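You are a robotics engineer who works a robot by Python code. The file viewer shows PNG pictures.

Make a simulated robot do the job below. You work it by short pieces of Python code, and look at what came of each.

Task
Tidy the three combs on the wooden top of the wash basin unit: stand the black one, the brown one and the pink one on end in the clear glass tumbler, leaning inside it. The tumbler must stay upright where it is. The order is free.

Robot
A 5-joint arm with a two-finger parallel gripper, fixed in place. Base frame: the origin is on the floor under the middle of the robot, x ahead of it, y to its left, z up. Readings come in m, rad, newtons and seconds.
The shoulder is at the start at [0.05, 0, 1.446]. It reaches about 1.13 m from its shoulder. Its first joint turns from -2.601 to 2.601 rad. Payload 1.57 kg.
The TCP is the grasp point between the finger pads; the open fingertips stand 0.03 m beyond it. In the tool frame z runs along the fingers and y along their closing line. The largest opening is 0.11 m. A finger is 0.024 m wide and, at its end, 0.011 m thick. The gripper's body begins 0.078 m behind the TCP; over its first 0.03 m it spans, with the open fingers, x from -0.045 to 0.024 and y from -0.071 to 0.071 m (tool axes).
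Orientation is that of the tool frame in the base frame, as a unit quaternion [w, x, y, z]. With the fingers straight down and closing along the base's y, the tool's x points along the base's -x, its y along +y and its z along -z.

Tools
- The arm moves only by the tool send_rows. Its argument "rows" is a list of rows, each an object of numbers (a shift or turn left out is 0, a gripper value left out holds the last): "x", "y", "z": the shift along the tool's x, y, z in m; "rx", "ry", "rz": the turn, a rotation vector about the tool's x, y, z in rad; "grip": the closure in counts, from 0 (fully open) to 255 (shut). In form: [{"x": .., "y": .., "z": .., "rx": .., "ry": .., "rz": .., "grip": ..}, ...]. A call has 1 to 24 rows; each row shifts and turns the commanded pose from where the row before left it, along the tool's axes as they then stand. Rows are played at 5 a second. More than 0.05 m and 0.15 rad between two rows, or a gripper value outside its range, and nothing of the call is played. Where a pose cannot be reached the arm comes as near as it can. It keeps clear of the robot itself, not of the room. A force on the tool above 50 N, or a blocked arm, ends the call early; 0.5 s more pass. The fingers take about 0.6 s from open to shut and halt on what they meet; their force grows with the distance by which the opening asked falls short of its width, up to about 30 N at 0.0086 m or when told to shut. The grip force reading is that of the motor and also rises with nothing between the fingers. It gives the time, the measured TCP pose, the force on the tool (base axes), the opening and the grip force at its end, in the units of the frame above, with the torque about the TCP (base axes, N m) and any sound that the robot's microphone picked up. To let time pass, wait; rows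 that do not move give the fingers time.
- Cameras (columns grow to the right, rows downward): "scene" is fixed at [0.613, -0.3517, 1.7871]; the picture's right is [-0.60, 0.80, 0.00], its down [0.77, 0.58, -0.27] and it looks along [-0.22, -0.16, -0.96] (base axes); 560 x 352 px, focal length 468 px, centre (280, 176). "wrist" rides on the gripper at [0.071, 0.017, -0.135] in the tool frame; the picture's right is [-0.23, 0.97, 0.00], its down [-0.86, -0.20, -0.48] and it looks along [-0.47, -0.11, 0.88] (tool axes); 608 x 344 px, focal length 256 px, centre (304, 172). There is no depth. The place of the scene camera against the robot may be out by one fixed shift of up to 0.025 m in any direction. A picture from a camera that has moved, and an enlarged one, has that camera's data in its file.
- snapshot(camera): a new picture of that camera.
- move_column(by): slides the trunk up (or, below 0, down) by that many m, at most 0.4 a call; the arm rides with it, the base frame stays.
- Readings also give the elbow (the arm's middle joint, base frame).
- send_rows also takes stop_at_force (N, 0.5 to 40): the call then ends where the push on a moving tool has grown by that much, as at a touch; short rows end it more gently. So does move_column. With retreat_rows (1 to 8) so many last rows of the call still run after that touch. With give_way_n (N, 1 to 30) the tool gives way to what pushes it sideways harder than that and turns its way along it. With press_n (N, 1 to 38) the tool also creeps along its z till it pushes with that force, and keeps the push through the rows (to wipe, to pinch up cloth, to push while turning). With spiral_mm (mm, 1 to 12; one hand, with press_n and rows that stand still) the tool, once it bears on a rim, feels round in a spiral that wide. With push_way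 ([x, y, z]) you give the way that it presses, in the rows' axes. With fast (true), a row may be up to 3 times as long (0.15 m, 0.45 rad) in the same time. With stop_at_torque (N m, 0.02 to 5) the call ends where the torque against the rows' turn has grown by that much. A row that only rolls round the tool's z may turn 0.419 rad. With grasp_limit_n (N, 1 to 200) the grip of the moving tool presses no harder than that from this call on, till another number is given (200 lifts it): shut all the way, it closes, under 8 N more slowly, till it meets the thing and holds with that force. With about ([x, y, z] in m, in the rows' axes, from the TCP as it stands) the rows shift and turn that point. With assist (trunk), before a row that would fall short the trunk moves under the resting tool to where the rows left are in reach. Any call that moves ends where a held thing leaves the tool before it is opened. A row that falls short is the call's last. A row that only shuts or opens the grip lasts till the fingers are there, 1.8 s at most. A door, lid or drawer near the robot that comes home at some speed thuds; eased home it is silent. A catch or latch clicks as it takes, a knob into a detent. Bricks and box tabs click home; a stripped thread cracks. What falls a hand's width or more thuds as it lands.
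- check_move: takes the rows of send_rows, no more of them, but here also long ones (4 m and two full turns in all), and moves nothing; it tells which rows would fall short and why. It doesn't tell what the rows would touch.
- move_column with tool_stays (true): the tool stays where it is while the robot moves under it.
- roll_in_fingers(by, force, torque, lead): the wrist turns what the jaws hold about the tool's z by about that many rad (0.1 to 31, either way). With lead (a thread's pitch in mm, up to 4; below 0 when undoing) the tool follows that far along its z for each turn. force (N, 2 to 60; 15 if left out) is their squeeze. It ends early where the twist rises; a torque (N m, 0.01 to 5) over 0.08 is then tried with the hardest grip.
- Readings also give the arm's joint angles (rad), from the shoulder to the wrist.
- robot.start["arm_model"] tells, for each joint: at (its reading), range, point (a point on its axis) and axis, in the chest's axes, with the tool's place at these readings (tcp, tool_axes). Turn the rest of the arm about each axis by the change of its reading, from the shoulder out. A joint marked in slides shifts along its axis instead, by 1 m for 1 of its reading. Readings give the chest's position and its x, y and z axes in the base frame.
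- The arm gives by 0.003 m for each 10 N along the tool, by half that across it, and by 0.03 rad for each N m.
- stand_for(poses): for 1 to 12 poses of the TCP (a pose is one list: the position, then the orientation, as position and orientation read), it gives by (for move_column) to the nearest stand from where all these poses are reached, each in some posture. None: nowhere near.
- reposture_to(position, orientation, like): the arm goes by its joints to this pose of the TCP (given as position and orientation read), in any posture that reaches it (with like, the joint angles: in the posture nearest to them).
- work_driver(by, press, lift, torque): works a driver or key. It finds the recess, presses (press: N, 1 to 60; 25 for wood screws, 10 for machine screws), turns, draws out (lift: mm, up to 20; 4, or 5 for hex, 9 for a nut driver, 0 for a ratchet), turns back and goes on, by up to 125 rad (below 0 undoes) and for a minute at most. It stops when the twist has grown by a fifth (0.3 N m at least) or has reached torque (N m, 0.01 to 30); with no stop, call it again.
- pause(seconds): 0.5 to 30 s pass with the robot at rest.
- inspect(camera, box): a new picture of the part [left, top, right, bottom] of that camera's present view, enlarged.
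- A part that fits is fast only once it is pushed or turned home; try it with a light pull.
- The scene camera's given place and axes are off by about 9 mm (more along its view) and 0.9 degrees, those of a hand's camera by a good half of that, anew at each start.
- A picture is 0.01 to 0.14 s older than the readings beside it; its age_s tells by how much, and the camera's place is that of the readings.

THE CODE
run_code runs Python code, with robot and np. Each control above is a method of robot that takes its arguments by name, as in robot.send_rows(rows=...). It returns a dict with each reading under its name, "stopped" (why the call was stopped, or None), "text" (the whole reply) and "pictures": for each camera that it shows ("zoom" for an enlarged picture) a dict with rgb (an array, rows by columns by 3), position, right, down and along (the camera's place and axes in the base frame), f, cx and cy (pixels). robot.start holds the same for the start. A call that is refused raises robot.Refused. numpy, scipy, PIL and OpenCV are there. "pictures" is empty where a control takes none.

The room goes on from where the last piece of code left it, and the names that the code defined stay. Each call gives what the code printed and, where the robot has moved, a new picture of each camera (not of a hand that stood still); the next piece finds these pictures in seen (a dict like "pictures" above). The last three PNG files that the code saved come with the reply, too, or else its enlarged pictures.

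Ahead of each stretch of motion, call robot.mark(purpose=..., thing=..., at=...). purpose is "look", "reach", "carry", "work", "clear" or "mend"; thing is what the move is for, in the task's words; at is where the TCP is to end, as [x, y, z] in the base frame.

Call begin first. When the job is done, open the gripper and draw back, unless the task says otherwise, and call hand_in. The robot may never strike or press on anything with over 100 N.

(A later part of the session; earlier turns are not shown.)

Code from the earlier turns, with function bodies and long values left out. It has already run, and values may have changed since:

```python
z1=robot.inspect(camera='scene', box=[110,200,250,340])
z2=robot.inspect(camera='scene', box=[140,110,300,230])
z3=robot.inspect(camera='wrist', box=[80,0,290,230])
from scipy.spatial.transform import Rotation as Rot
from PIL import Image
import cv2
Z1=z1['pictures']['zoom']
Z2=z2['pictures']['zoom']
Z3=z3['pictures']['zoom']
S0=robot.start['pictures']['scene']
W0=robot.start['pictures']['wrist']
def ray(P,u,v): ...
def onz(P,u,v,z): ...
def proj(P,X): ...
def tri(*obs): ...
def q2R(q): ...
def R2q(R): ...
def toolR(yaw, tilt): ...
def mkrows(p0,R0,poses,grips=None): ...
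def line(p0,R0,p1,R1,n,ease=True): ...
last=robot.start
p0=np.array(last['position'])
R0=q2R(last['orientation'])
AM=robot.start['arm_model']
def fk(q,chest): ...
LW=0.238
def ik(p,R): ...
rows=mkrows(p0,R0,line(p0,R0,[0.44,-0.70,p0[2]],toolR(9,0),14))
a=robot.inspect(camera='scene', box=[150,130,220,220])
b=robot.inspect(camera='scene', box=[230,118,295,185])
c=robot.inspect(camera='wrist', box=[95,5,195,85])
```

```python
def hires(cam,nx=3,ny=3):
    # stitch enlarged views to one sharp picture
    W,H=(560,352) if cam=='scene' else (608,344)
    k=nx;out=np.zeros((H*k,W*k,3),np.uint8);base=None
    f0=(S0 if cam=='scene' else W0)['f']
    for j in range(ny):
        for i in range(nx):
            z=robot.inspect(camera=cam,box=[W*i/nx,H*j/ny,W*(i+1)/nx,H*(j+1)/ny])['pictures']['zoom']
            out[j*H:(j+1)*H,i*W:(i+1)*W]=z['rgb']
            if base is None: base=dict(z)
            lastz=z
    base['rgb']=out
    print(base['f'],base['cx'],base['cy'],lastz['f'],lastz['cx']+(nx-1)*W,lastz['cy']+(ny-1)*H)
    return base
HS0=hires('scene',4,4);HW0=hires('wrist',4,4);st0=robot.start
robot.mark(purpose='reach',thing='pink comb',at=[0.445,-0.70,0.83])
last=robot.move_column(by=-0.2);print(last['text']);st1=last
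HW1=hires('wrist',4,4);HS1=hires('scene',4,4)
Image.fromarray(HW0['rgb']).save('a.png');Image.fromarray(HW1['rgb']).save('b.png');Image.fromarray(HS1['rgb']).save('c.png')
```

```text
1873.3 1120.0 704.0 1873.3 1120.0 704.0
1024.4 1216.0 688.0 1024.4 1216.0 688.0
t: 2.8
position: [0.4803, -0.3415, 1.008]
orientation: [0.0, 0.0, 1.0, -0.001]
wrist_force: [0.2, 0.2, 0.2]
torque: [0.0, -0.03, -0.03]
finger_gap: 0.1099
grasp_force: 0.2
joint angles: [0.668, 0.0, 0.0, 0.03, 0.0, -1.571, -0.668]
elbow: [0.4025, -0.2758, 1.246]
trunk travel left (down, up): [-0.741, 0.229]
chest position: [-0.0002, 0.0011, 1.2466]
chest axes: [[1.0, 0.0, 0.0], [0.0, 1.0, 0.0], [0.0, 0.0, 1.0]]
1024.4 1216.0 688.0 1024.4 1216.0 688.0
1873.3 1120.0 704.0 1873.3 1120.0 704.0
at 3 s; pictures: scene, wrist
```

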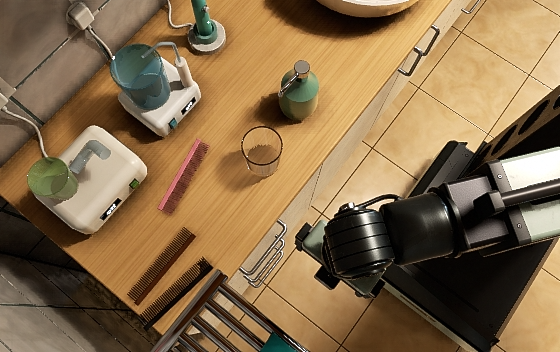

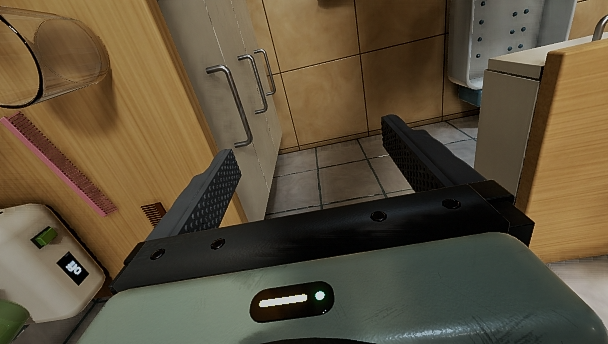

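View /workdir/runs/start0/c.png

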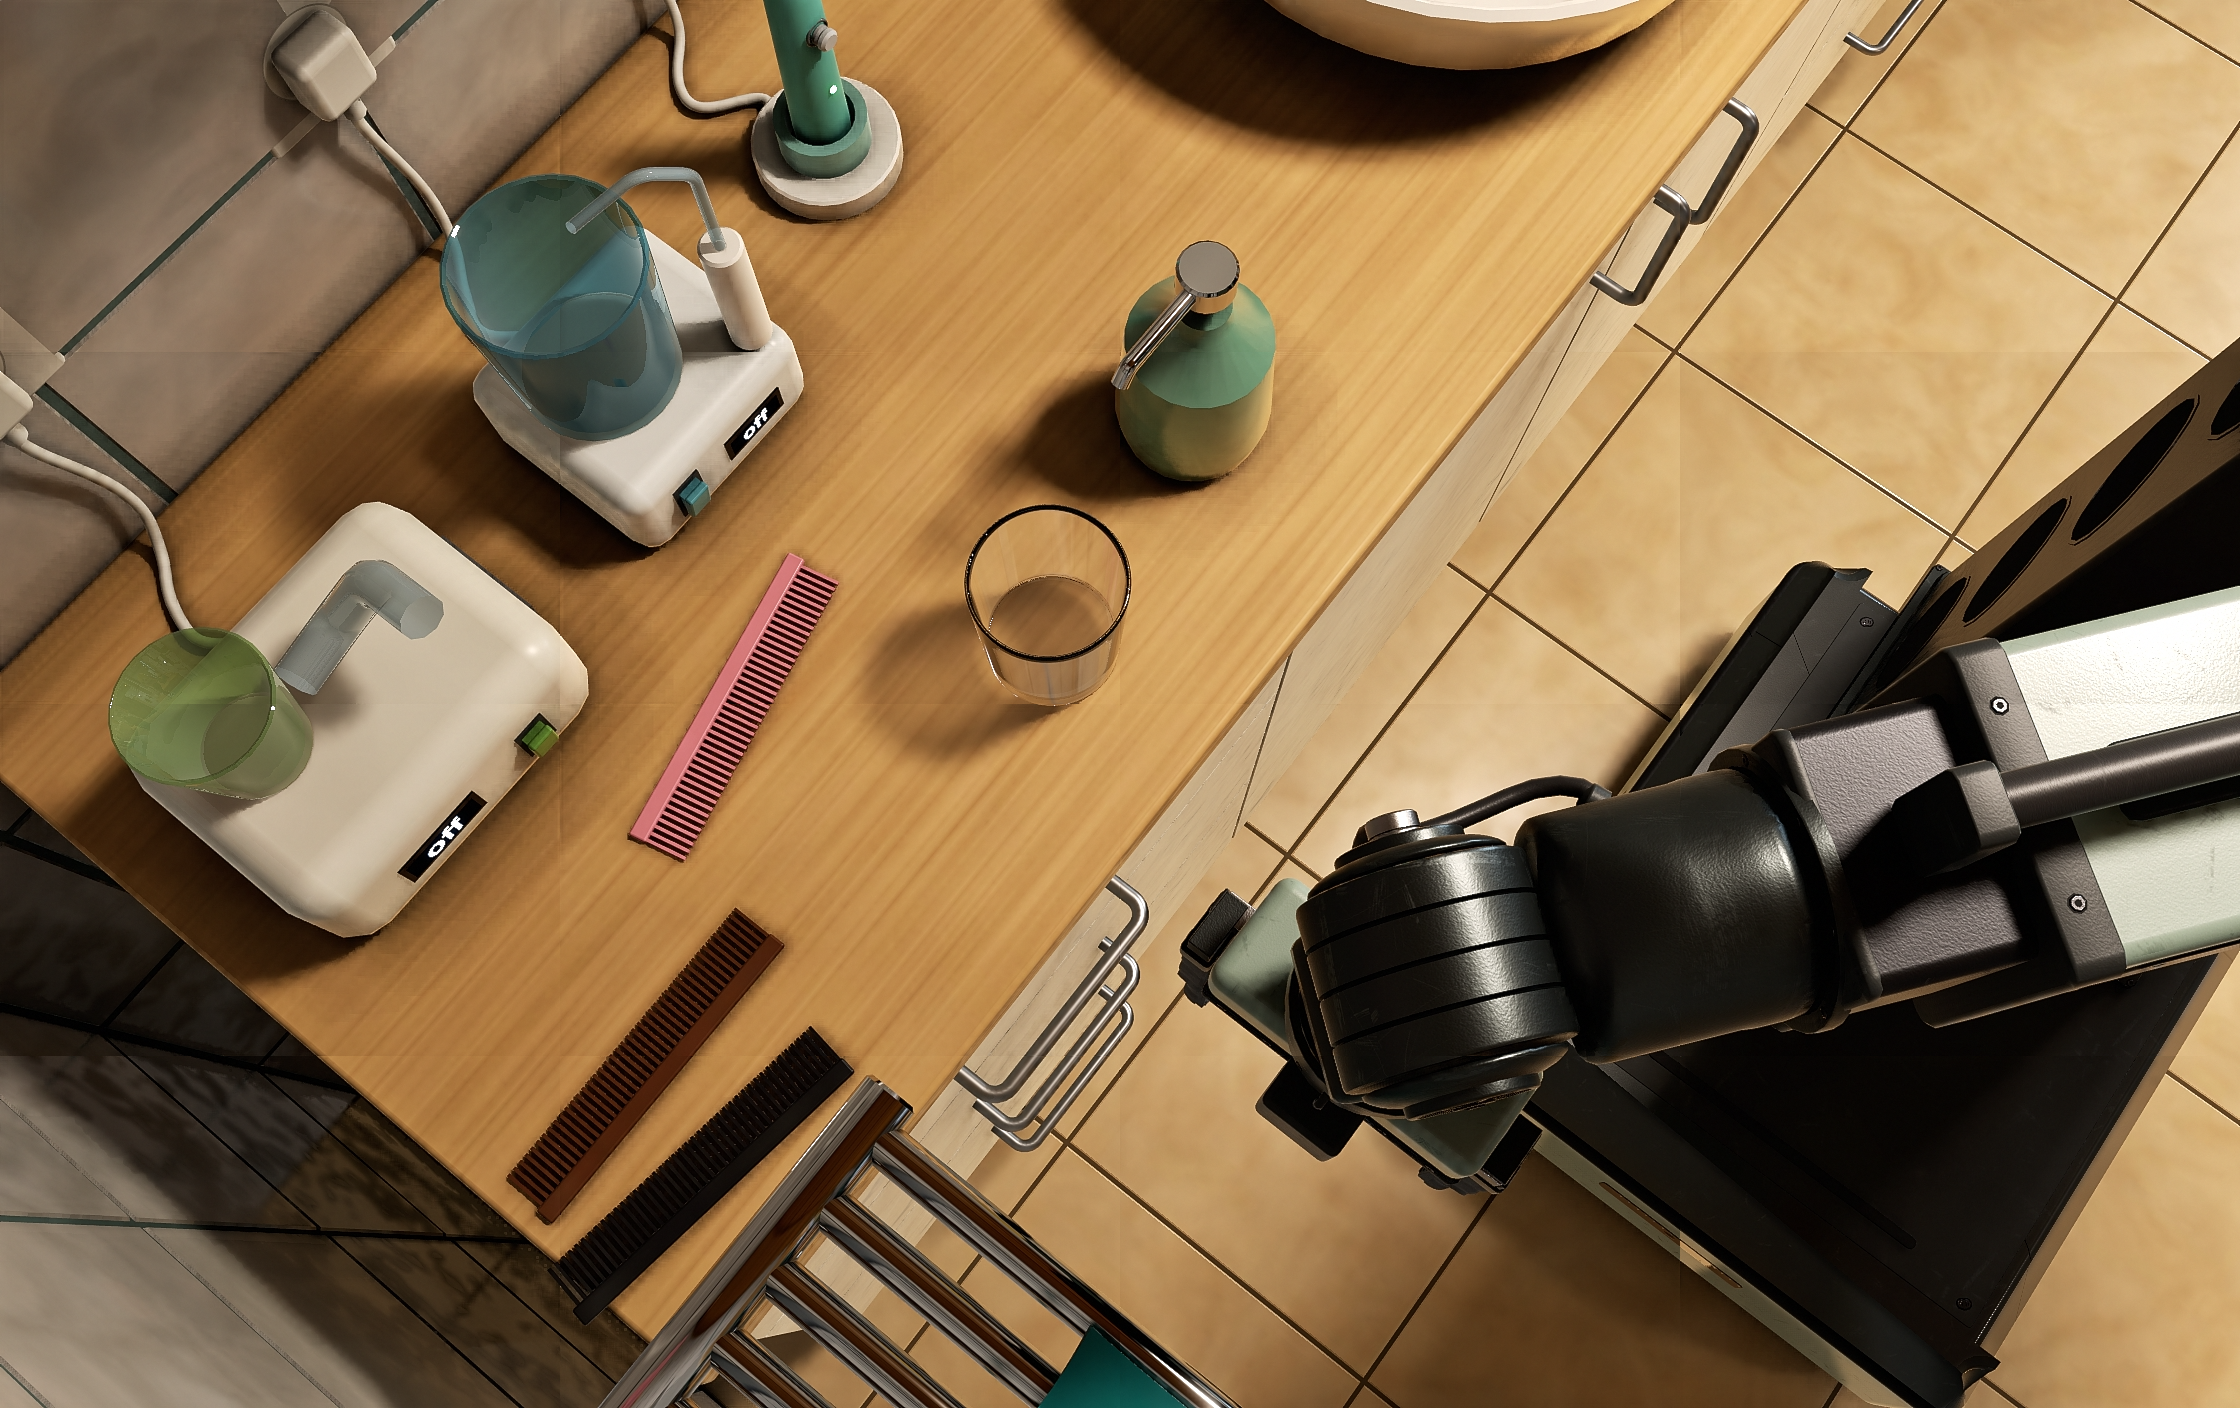

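View /workdir/runs/start0/b.png

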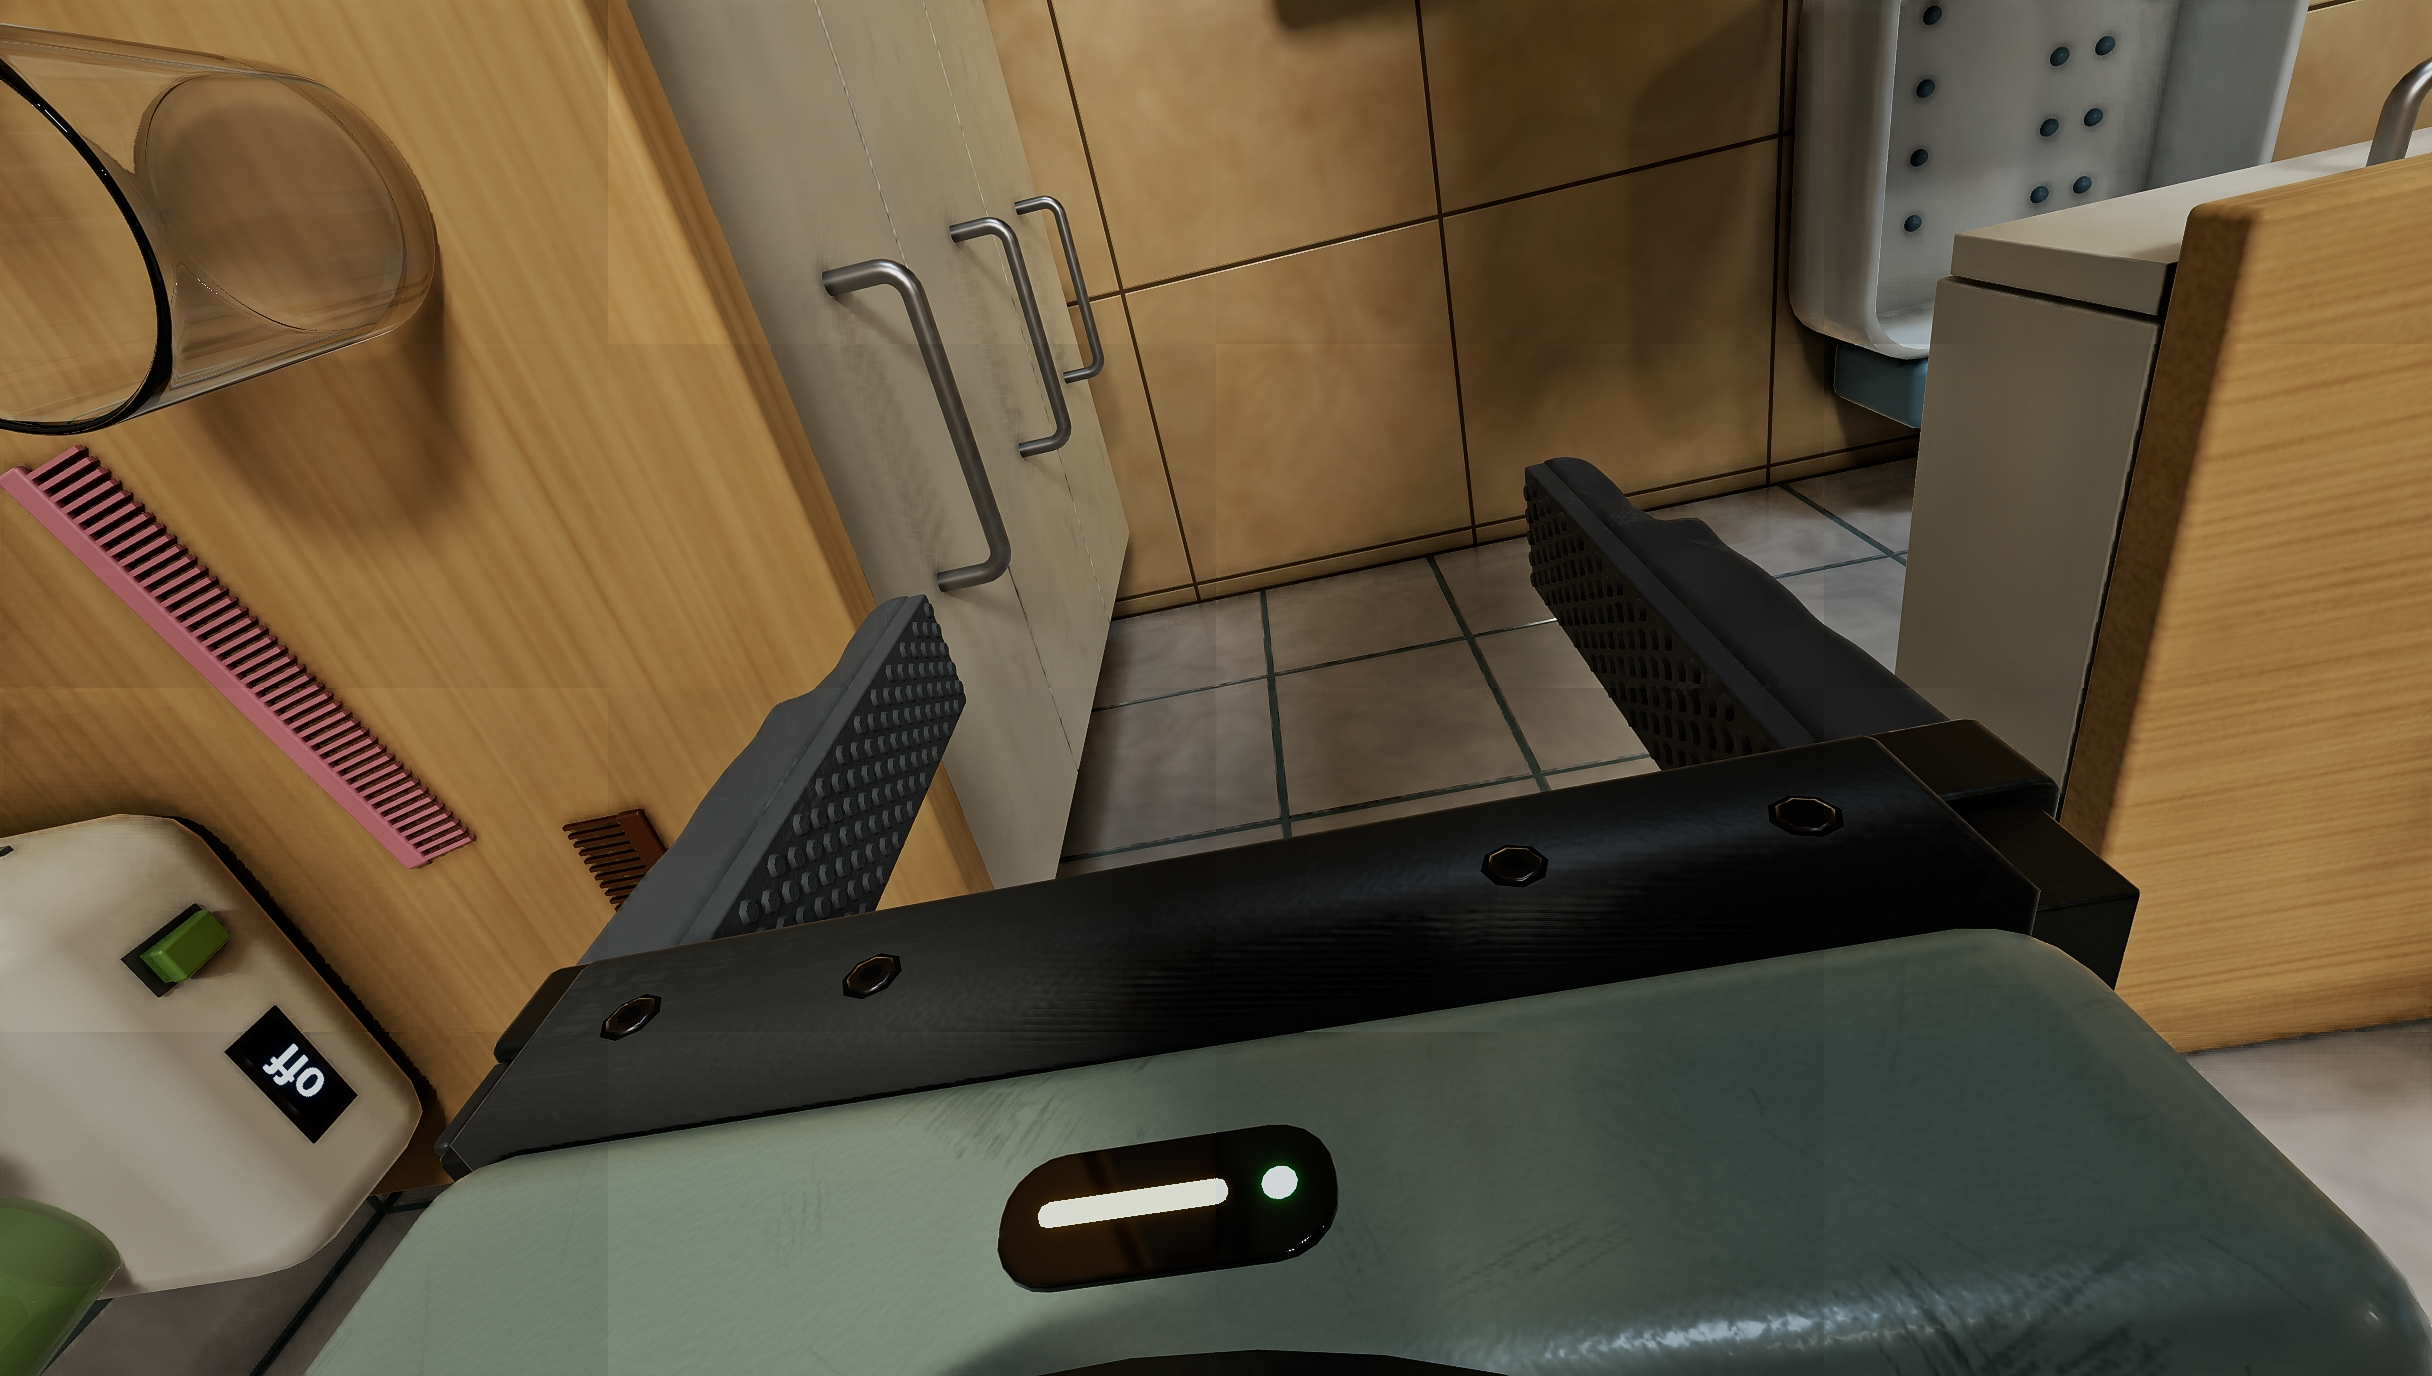

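View /workdir/runs/start0/a.png

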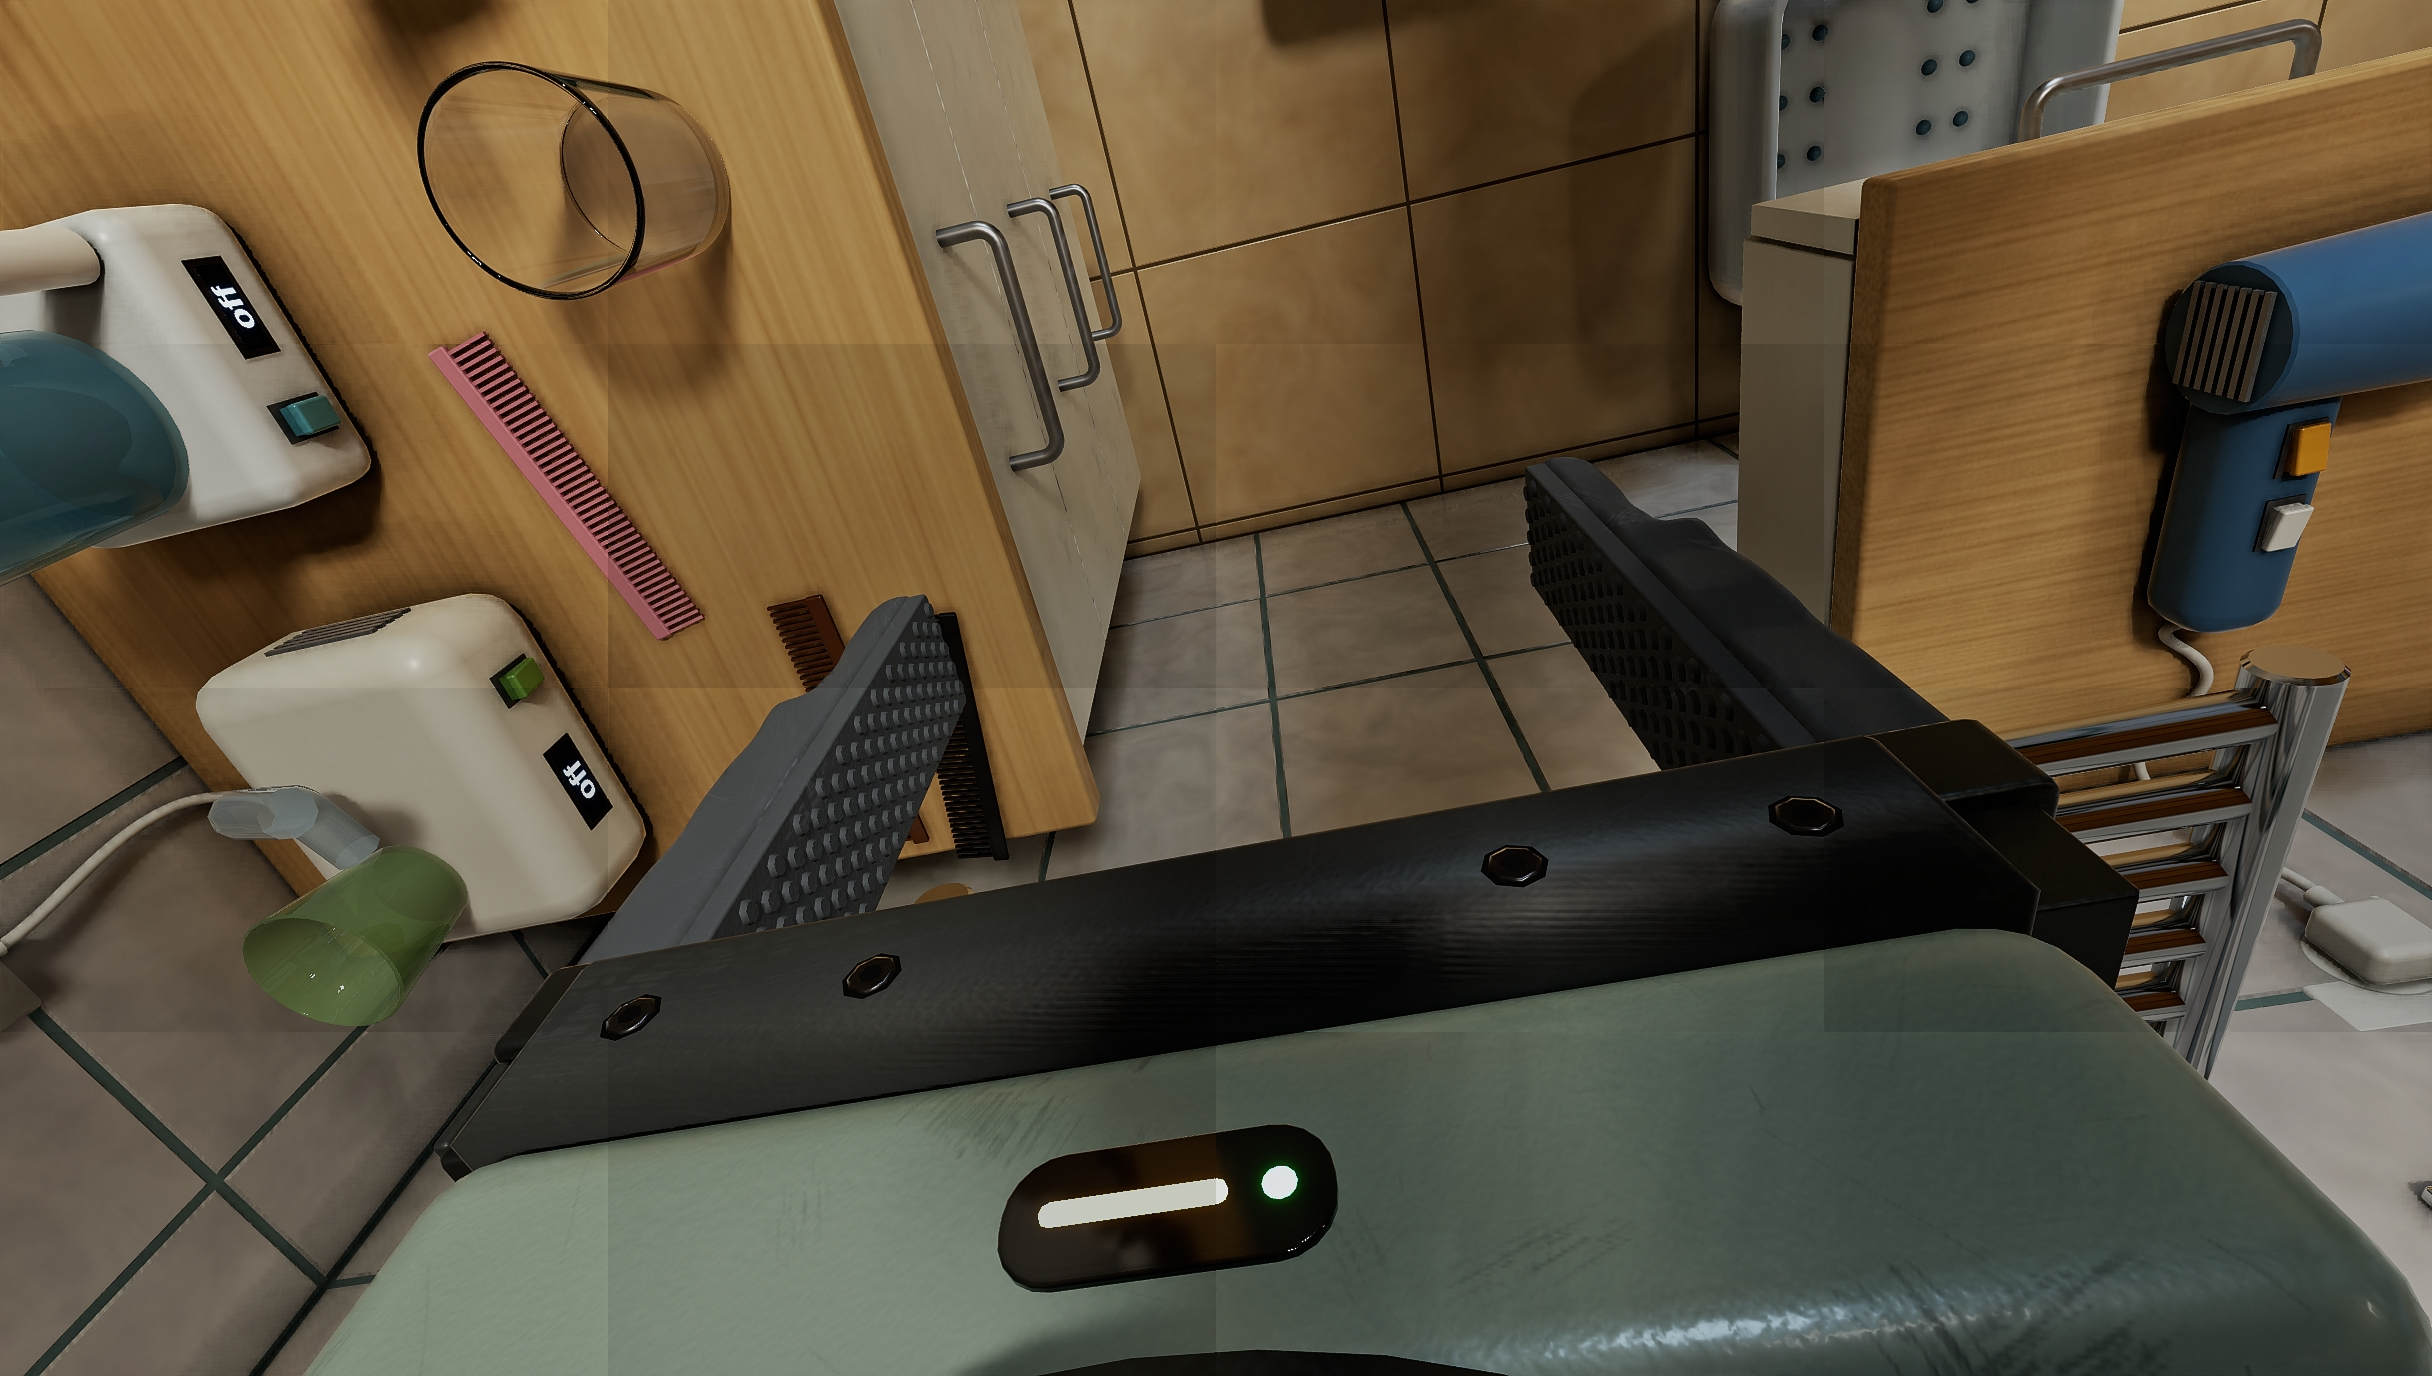

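```python
from scipy.optimize import least_squares
def pose(st):
    return fk(st['joint angles'],[0,0,1.475-st['trunk travel left (down, up)'][1]])
print(pose(st0)[0],pose(st1)[0])
# nominal wrist mount from the readings
Rt=q2R(st0['orientation']);camT=Rt.T@(W0['position']-np.array(st0['position']));camR=Rt.T@np.stack([W0['right'],W0['down'],W0['along']],1)
camR=Rot.from_matrix(camR).as_matrix()
Rt=q2R(st1['orientation']);print(camT,Rt.T@(HW1['position']-np.array(st1['position'])),camR)
sR=Rot.from_matrix(np.stack([S0['right'],S0['down'],S0['along']],1)).as_matrix()
def mk(pos,R,f,cx,cy): return dict(position=pos,right=R[:,0],down=R[:,1],along=R[:,2],f=f,cx=cx,cy=cy)
def scam(c): return mk(S0['position']+c[0:3],Rot.from_rotvec(c[3:6]).as_matrix()@sR,1873.3,1120,704)
def wcam(c,pR):
    p,R=pR; return mk(p+R@(camT+c[6:9]),R@Rot.from_rotvec(c[9:12]).as_matrix()@camR,1024.4,1216,688)
views={0:pose(st0),1:pose(st1)}
OB={'pSn':{'S':(790,553),0:(429,353),1:(-1,480)},'pSf':{'S':(629,836),0:(660,639),1:(412,868)},
'pTn':{'S':(837,580),0:(482,332),1:(78,445)},'pTf':{'S':(684,860),0:(703,619),1:(472,840)},
'bTn':{'S':(736,908),0:(768,607),1:(563,826)},'bSn':{'S':(784,942),0:(821,595),1:(639,810)},
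'bSf':{'S':(549,1223),0:(928,841)},'kSf':{'S':(586,1324),0:(1008,858)},'kSn':{'S':(854,1069),0:(955,613)},
'n1':{'S':(471,792),0:(542,753),1:(225,1051)},'n2':{'S':(487,802),0:(565,733),1:(275,1005)},'n3':{'S':(414,882),0:(612,806),1:(357,1095)},'n4':{'S':(398,872),0:(591,830),1:(314,1143)},
'f1':{'S':(777,387),0:(182,260)},'f2':{'S':(784,405),0:(219,256)},'f3':{'S':(733,460),0:(280,352)},'f4':{'S':(724,443),0:(246,359)},
'F1':{'S':(1066,1142),0:(1136,268),1:(1123,291)},'F2':{'S':(1364,1381),0:(1408,205),1:(1440,215)},'F3':{0:(1199,527),1:(1196,584)},'F4':{0:(1440,478),1:(1473,528)},'F5':{0:(1698,133),1:(1781,136)},
'h1':{0:(938,238),1:(826,282)},'h2':{0:(1011,464),1:(940,582)},'rack':{'S':(890,1090),0:(945,897)},'cab':{0:(1753,205),1:(1955,235)}}
FING=[((0.012,-0.055,0.03),(926,596)),((-0.012,-0.055,0.03),(965,695)),((0.012,0.055,0.03),(1524,467)),((-0.012,0.055,0.03),(1531,585))]
def bundle(c0=np.zeros(12),extra=None,verbose=True):
    names=list(OB);vk=list(views)
    def cams(c,dv=None):
        C={'S':scam(c)}
        for i,k in enumerate(vk):
            p,R=views[k]
            if dv is not None: p=p+dv[i,:3];R=Rot.from_rotvec(dv[i,3:]).as_matrix()@R
            C[k]=wcam(c,(p,R))
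        return C
    C=cams(c0);X0=np.array([tri(*[(C[k],*uv) for k,uv in OB[n].items()])[0] for n in names])
    nv=len(vk)*6
    def res(x):
        c=x[:12];dv=x[12:12+nv].reshape(-1,6);X=x[12+nv:].reshape(-1,3);C=cams(c,dv);r=[]
        for n,P in zip(names,X):
            for k,uv in OB[n].items(): r+=list((proj(C[k],P)-uv)/(6 if n=='rack' else 1.5))
            if n[0]=='F': r.append(P[2]/0.002)
        T=wcam(c,(np.zeros(3),np.eye(3)))
        for P,uv in FING: r+=list((proj(T,P)-uv)/6)
        r+=list(c[:3]/0.016)+list(c[3:6]/0.012)+list(c[6:9]/0.004)+list(c[9:12]/0.007)
        r+=list((dv[:,:3]/0.0005).ravel())+list((dv[:,3:]/0.0007).ravel())
        if extra: r+=extra(dict(zip(names,X)),c)
        return np.array(r)
    s=least_squares(res,np.r_[c0,np.zeros(nv),X0.ravel()],loss='soft_l1',x_scale=0.01)
    c=s.x[:12];X=dict(zip(names,s.x[12+nv:].reshape(-1,3)));C=cams(c,s.x[12:12+nv].reshape(-1,6))
    if verbose:
        print('cost',s.cost,c)
        for n in names: print(n,X[n],{k:np.round(proj(C[k],X[n])-uv,1).tolist() for k,uv in OB[n].items()})
        T=wcam(c,(np.zeros(3),np.eye(3)));print([np.round(proj(T,P)-uv,1) for P,uv in FING])
    return c,X,C
cal,X,C=bundle()
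```

```text
[ 0.4817 -0.3406  1.2082] [ 0.4817 -0.3406  1.0082]
[ 0.0713  0.0174 -0.1354] [ 0.0701  0.0165 -0.1371] [[-0.2275 -0.8552 -0.4658]
 [ 0.9738 -0.2015 -0.1056]
 [-0.0036 -0.4776  0.8786]]
cost 13.432394075928904 [-0.0065 -0.0157 -0.0158 -0.0013  0.0203 -0.0007  0.0026 -0.0024 -0.0091
  0.005  -0.0039 -0.0022]
pSn [ 0.4167 -0.7178  0.8412] {'S': [-0.3, 0.2], 0: [0.6, 0.8], 1: [-0.3, -0.7]}
pSf [ 0.5829 -0.6843  0.8399] {'S': [0.3, -1.1], 0: [-0.5, 0.8], 1: [0.8, 0.0]}
pTn [ 0.4131 -0.6893  0.8381] {'S': [-0.6, 0.8], 0: [0.3, -0.8], 1: [-0.3, 0.1]}
pTf [ 0.5759 -0.6539  0.8405] {'S': [-0.4, -0.4], 0: [0.5, -1.0], 1: [0.1, 0.5]}
bTn [ 0.5783 -0.6174  0.8395] {'S': [0.2, -1.2], 0: [-0.5, 0.3], 1: [0.9, 0.2]}
bSn [ 0.5778 -0.5863  0.8394] {'S': [0.2, 1.5], 0: [-0.9, -0.2], 1: [-0.2, -0.1]}
bSf [ 0.7488 -0.5891  0.8387] {'S': [0.1, 0.1], 0: [-0.2, -0.0]}
kSf [ 0.7723 -0.5443  0.8394] {'S': [-0.0, -0.1], 0: [0.1, 0.0]}
kSn [ 0.6047 -0.5191  0.8389] {'S': [0.3, 0.6], 0: [-0.8, -0.1]}
n1 [ 0.6137 -0.7422  0.8907] {'S': [0.2, -1.8], 0: [0.6, 1.2], 1: [0.2, -0.2]}
n2 [ 0.6135 -0.7414  0.869 ] {'S': [-0.4, -0.5], 0: [1.3, -0.5], 1: [-0.2, 0.2]}
n3 [ 0.6646 -0.7419  0.8689] {'S': [0.1, 0.1], 0: [0.0, 0.6], 1: [-0.2, -0.3]}
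n4 [ 0.6644 -0.7418  0.8914] {'S': [-0.0, 0.5], 0: [0.0, -0.1], 1: [-0.3, -0.2]}
f1 [ 0.3576 -0.7681  0.8806] {'S': [0.0, -0.1], 0: [0.0, 0.0]}
f2 [ 0.3584 -0.7658  0.8647] {'S': [0.3, -1.2], 0: [0.4, 0.4]}
f3 [ 0.4    -0.7657  0.8657] {'S': [-0.1, 0.6], 0: [-0.3, -0.2]}
f4 [ 0.3994 -0.7686  0.881 ] {'S': [-0.2, 1.3], 0: [-0.5, -0.4]}
F1 [ 0.5359 -0.4573 -0.0001] {'S': [0.9, 0.6], 0: [-0.6, 0.1], 1: [-0.7, 0.2]}
F2 [ 0.5399 -0.1203 -0.0001] {'S': [-0.5, -0.6], 0: [0.5, -1.5], 1: [0.5, 1.4]}
F3 [ 0.879  -0.4595  0.    ] {0: [-0.3, 0.3], 1: [0.3, -0.3]}
F4 [ 0.8839 -0.1243 -0.    ] {0: [0.3, -0.4], 1: [-0.3, 0.4]}
F5 [ 0.5428  0.2172 -0.    ] {0: [-0.1, 0.9], 1: [0.1, -0.8]}
h1 [ 0.4279 -0.5012  0.6859] {0: [-0.2, -0.6], 1: [0.2, 0.4]}
h2 [ 0.5694 -0.5025  0.6858] {0: [0.2, 0.1], 1: [-0.1, -0.1]}
rack [ 0.6034 -0.4625  1.0919] {'S': [0.9, 2.0], 0: [-2.0, -0.3]}
cab [ 0.5263 -0.0086  0.6458] {0: [-0.0, 0.0], 1: [0.0, -0.0]}
[array([-2.9, -2.5]), array([2.1, 8.3]), array([-2.4, -5. ]), array([1.7, 1.6])]
at 3 s; pictures: none, as the robot has not moved
```

```python
from scipy.ndimage import map_coordinates, gaussian_filter
IM={'S':HS1['rgb'],0:HW0['rgb'],1:HW1['rgb']}
def circ(c,r,n=90):
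    t=np.linspace(0,2*np.pi,n,endpoint=False);return np.array(c)+r*np.stack([np.cos(t),np.sin(t),0*t],1)
RIM={'S':[(1048,508),(967,583),(1130,583),(1048,659)],0:[(495,65),(421,150),(641,210),(568,296)],1:[(0,68),(164,330),(55,429),(118,200)]}
def fitrim(RIM,C,x0=(0.37,-0.57,0.94,0.038)):
    def r(x): return np.array([np.linalg.norm(onz(C[k],u,v,x[2])[:2]-x[:2])-x[3] for k in RIM for u,v in RIM[k]])
    s=least_squares(r,x0);return s.x,s.fun
rim,f=fitrim(RIM,C);print(rim,f)
def over(k,curves,box,name,sc=2,cam=None,im=None):
    im=(IM[k] if im is None else im)[box[1]:box[3],box[0]:box[2]];im=cv2.resize(im,None,fx=sc,fy=sc,interpolation=cv2.INTER_CUBIC)
    for P in curves:
        for u,v in (proj(cam or C[k],P)-box[:2])*sc: cv2.circle(im,(int(u),int(v)),2,(0,255,255),-1)
    Image.fromarray(im).save(name)
cv=[circ(rim[:3],rim[3]),circ([rim[0],rim[1],0.835],0.034)]
over('S',cv,[900,450,1200,750],'a.png',3);over(1,cv,[0,0,500,500],'b.png',2)
for z in (0.98,1.0,1.02): print('soap top',onz(C['S'],1208,267,z))
print('soap foot',onz(C['S'],1193,410,0.835))
print('counter edge',onz(C['S'],960,1060,0.835),onz(C['S'],1800,0,0.835),onz(C['S'],0,785,0.835),onz(C['S'],0,670,0.835))
```

```text
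[ 0.3703 -0.577   0.9298  0.0386] [-0.0011  0.0007  0.0001  0.0008 -0.0001  0.0007 -0.0001 -0.0002  0.001
 -0.0003 -0.0005 -0.0008]
soap top [ 0.2133 -0.6018  0.98  ]
soap top [ 0.2232 -0.5959  1.    ]
soap top [ 0.2332 -0.5899  1.02  ]
soap foot [ 0.2171 -0.599   0.835 ]
counter edge [ 0.5696 -0.4812  0.835 ] [-0.215  -0.4721  0.835 ] [ 0.7578 -0.9587  0.835 ] [ 0.7149 -1.0044  0.835 ]
at 3 s; pictures: a.png, b.png
```

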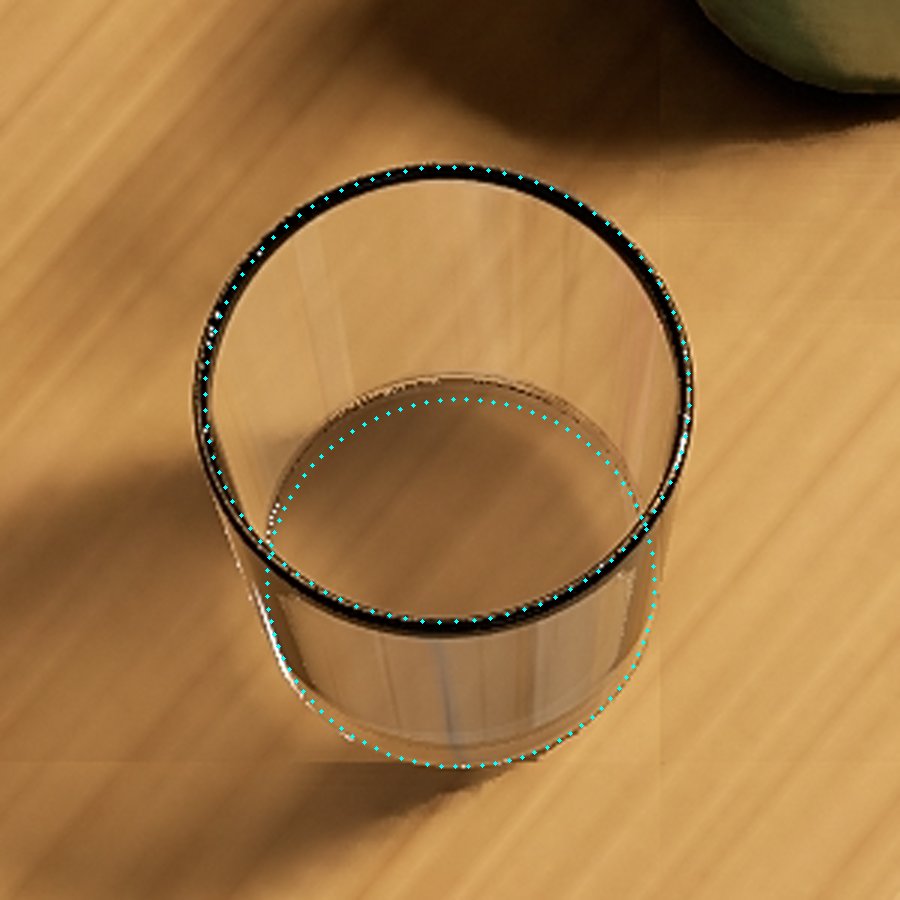

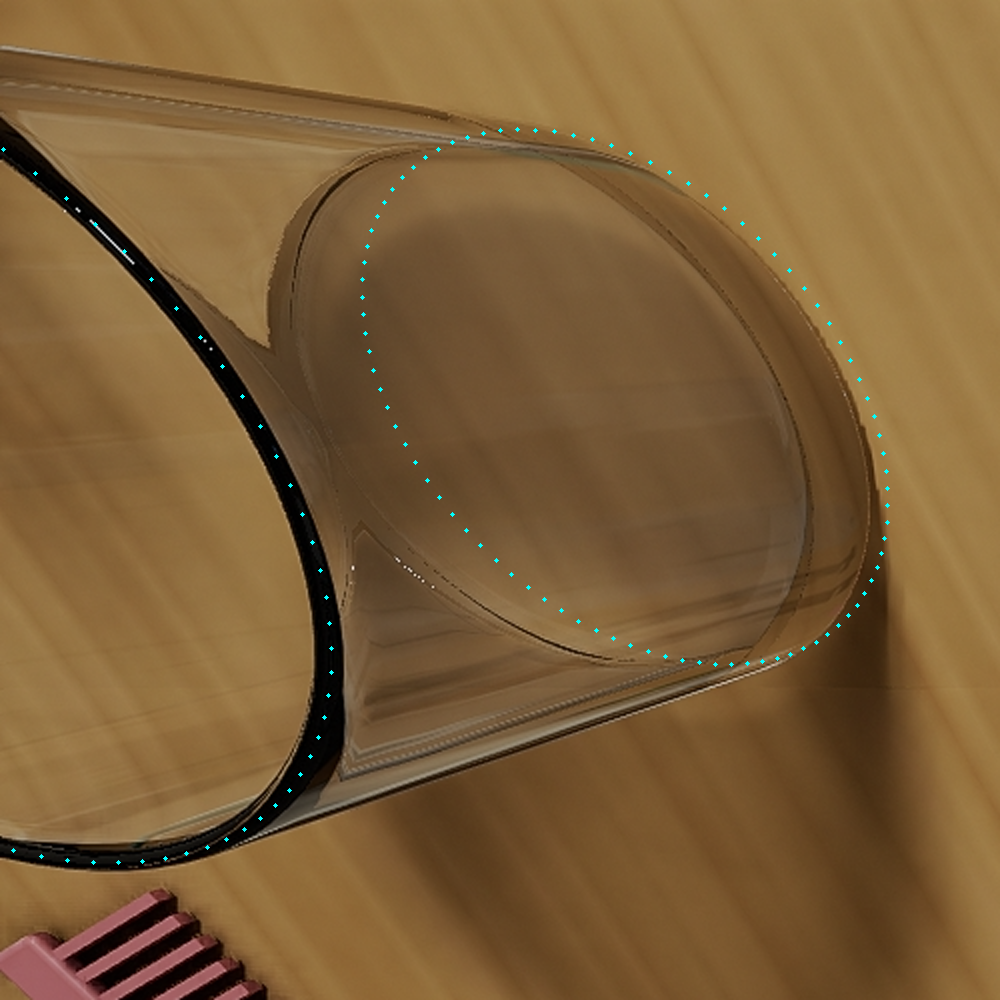

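```python
print('switch',tri((C['S'],706,497),(C[0],335,410)))
def g(open_m): return float(np.clip(255*(1-open_m/0.11),0,255))
def run(poses,grips=None,check=True,**kw):
    global last
    p,R=pose(last);rows=mkrows(p,R,poses,grips)
    if check:
        t=robot.check_move(rows=rows)['text']
        if 'every row' not in t: print(t);raise RuntimeError('short')
    last=robot.send_rows(rows=rows,**kw);show()
def show():
    print({k:last[k] for k in ('t','stopped','position','wrist_force','finger_gap','grasp_force','joint angles','trunk travel left (down, up)')},'fk',pose(last)[0])
    for l in last['text'].split('\n'):
        if 'sound' in l or 'heard' in l: print(l)
def col(by,**kw):
    global last
    last=robot.move_column(by=float(by),**kw);show()
n=(X['pSn']+X['pTn'])/2;f=(X['pSf']+X['pTf'])/2;d=(f-n)/np.linalg.norm(f-n);yaw=np.degrees(np.arctan2(d[1],d[0]));G=n+0.027*d;print(G,yaw)
robot.mark(purpose='reach',thing='pink comb',at=[float(G[0]),float(G[1]),0.866])
p,R=pose(last);N=14
run(line(p,R,[G[0],G[1],p[2]],toolR(yaw,0),N),[g(0.05)]*N)
views[2]=pose(last);HW2=hires('wrist',4,4);IM[2]=HW2['rgb'];Image.fromarray(IM[2]).save('a.png')
```

```text
switch (array([ 0.4266, -0.7625,  0.863 ]), [0.0033, 0.0033])
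[ 0.4414 -0.698   0.8398] 11.84138186609065
{'t': 5.9, 'stopped': None, 'position': [0.4408, -0.6982, 1.0076], 'wrist_force': [-0.1, 1.2, 0.0], 'finger_gap': 0.0496, 'grasp_force': 0.1, 'joint angles': [1.061, 0.0, 0.0, 0.281, 0.003, -1.573, -1.264], 'trunk travel left (down, up)': [-0.741, 0.229]} fk [ 0.4413 -0.6983  1.0082]
1024.4 1216.0 688.0 1024.4 1216.0 688.0
at 6 s; pictures: scene, wrist
```

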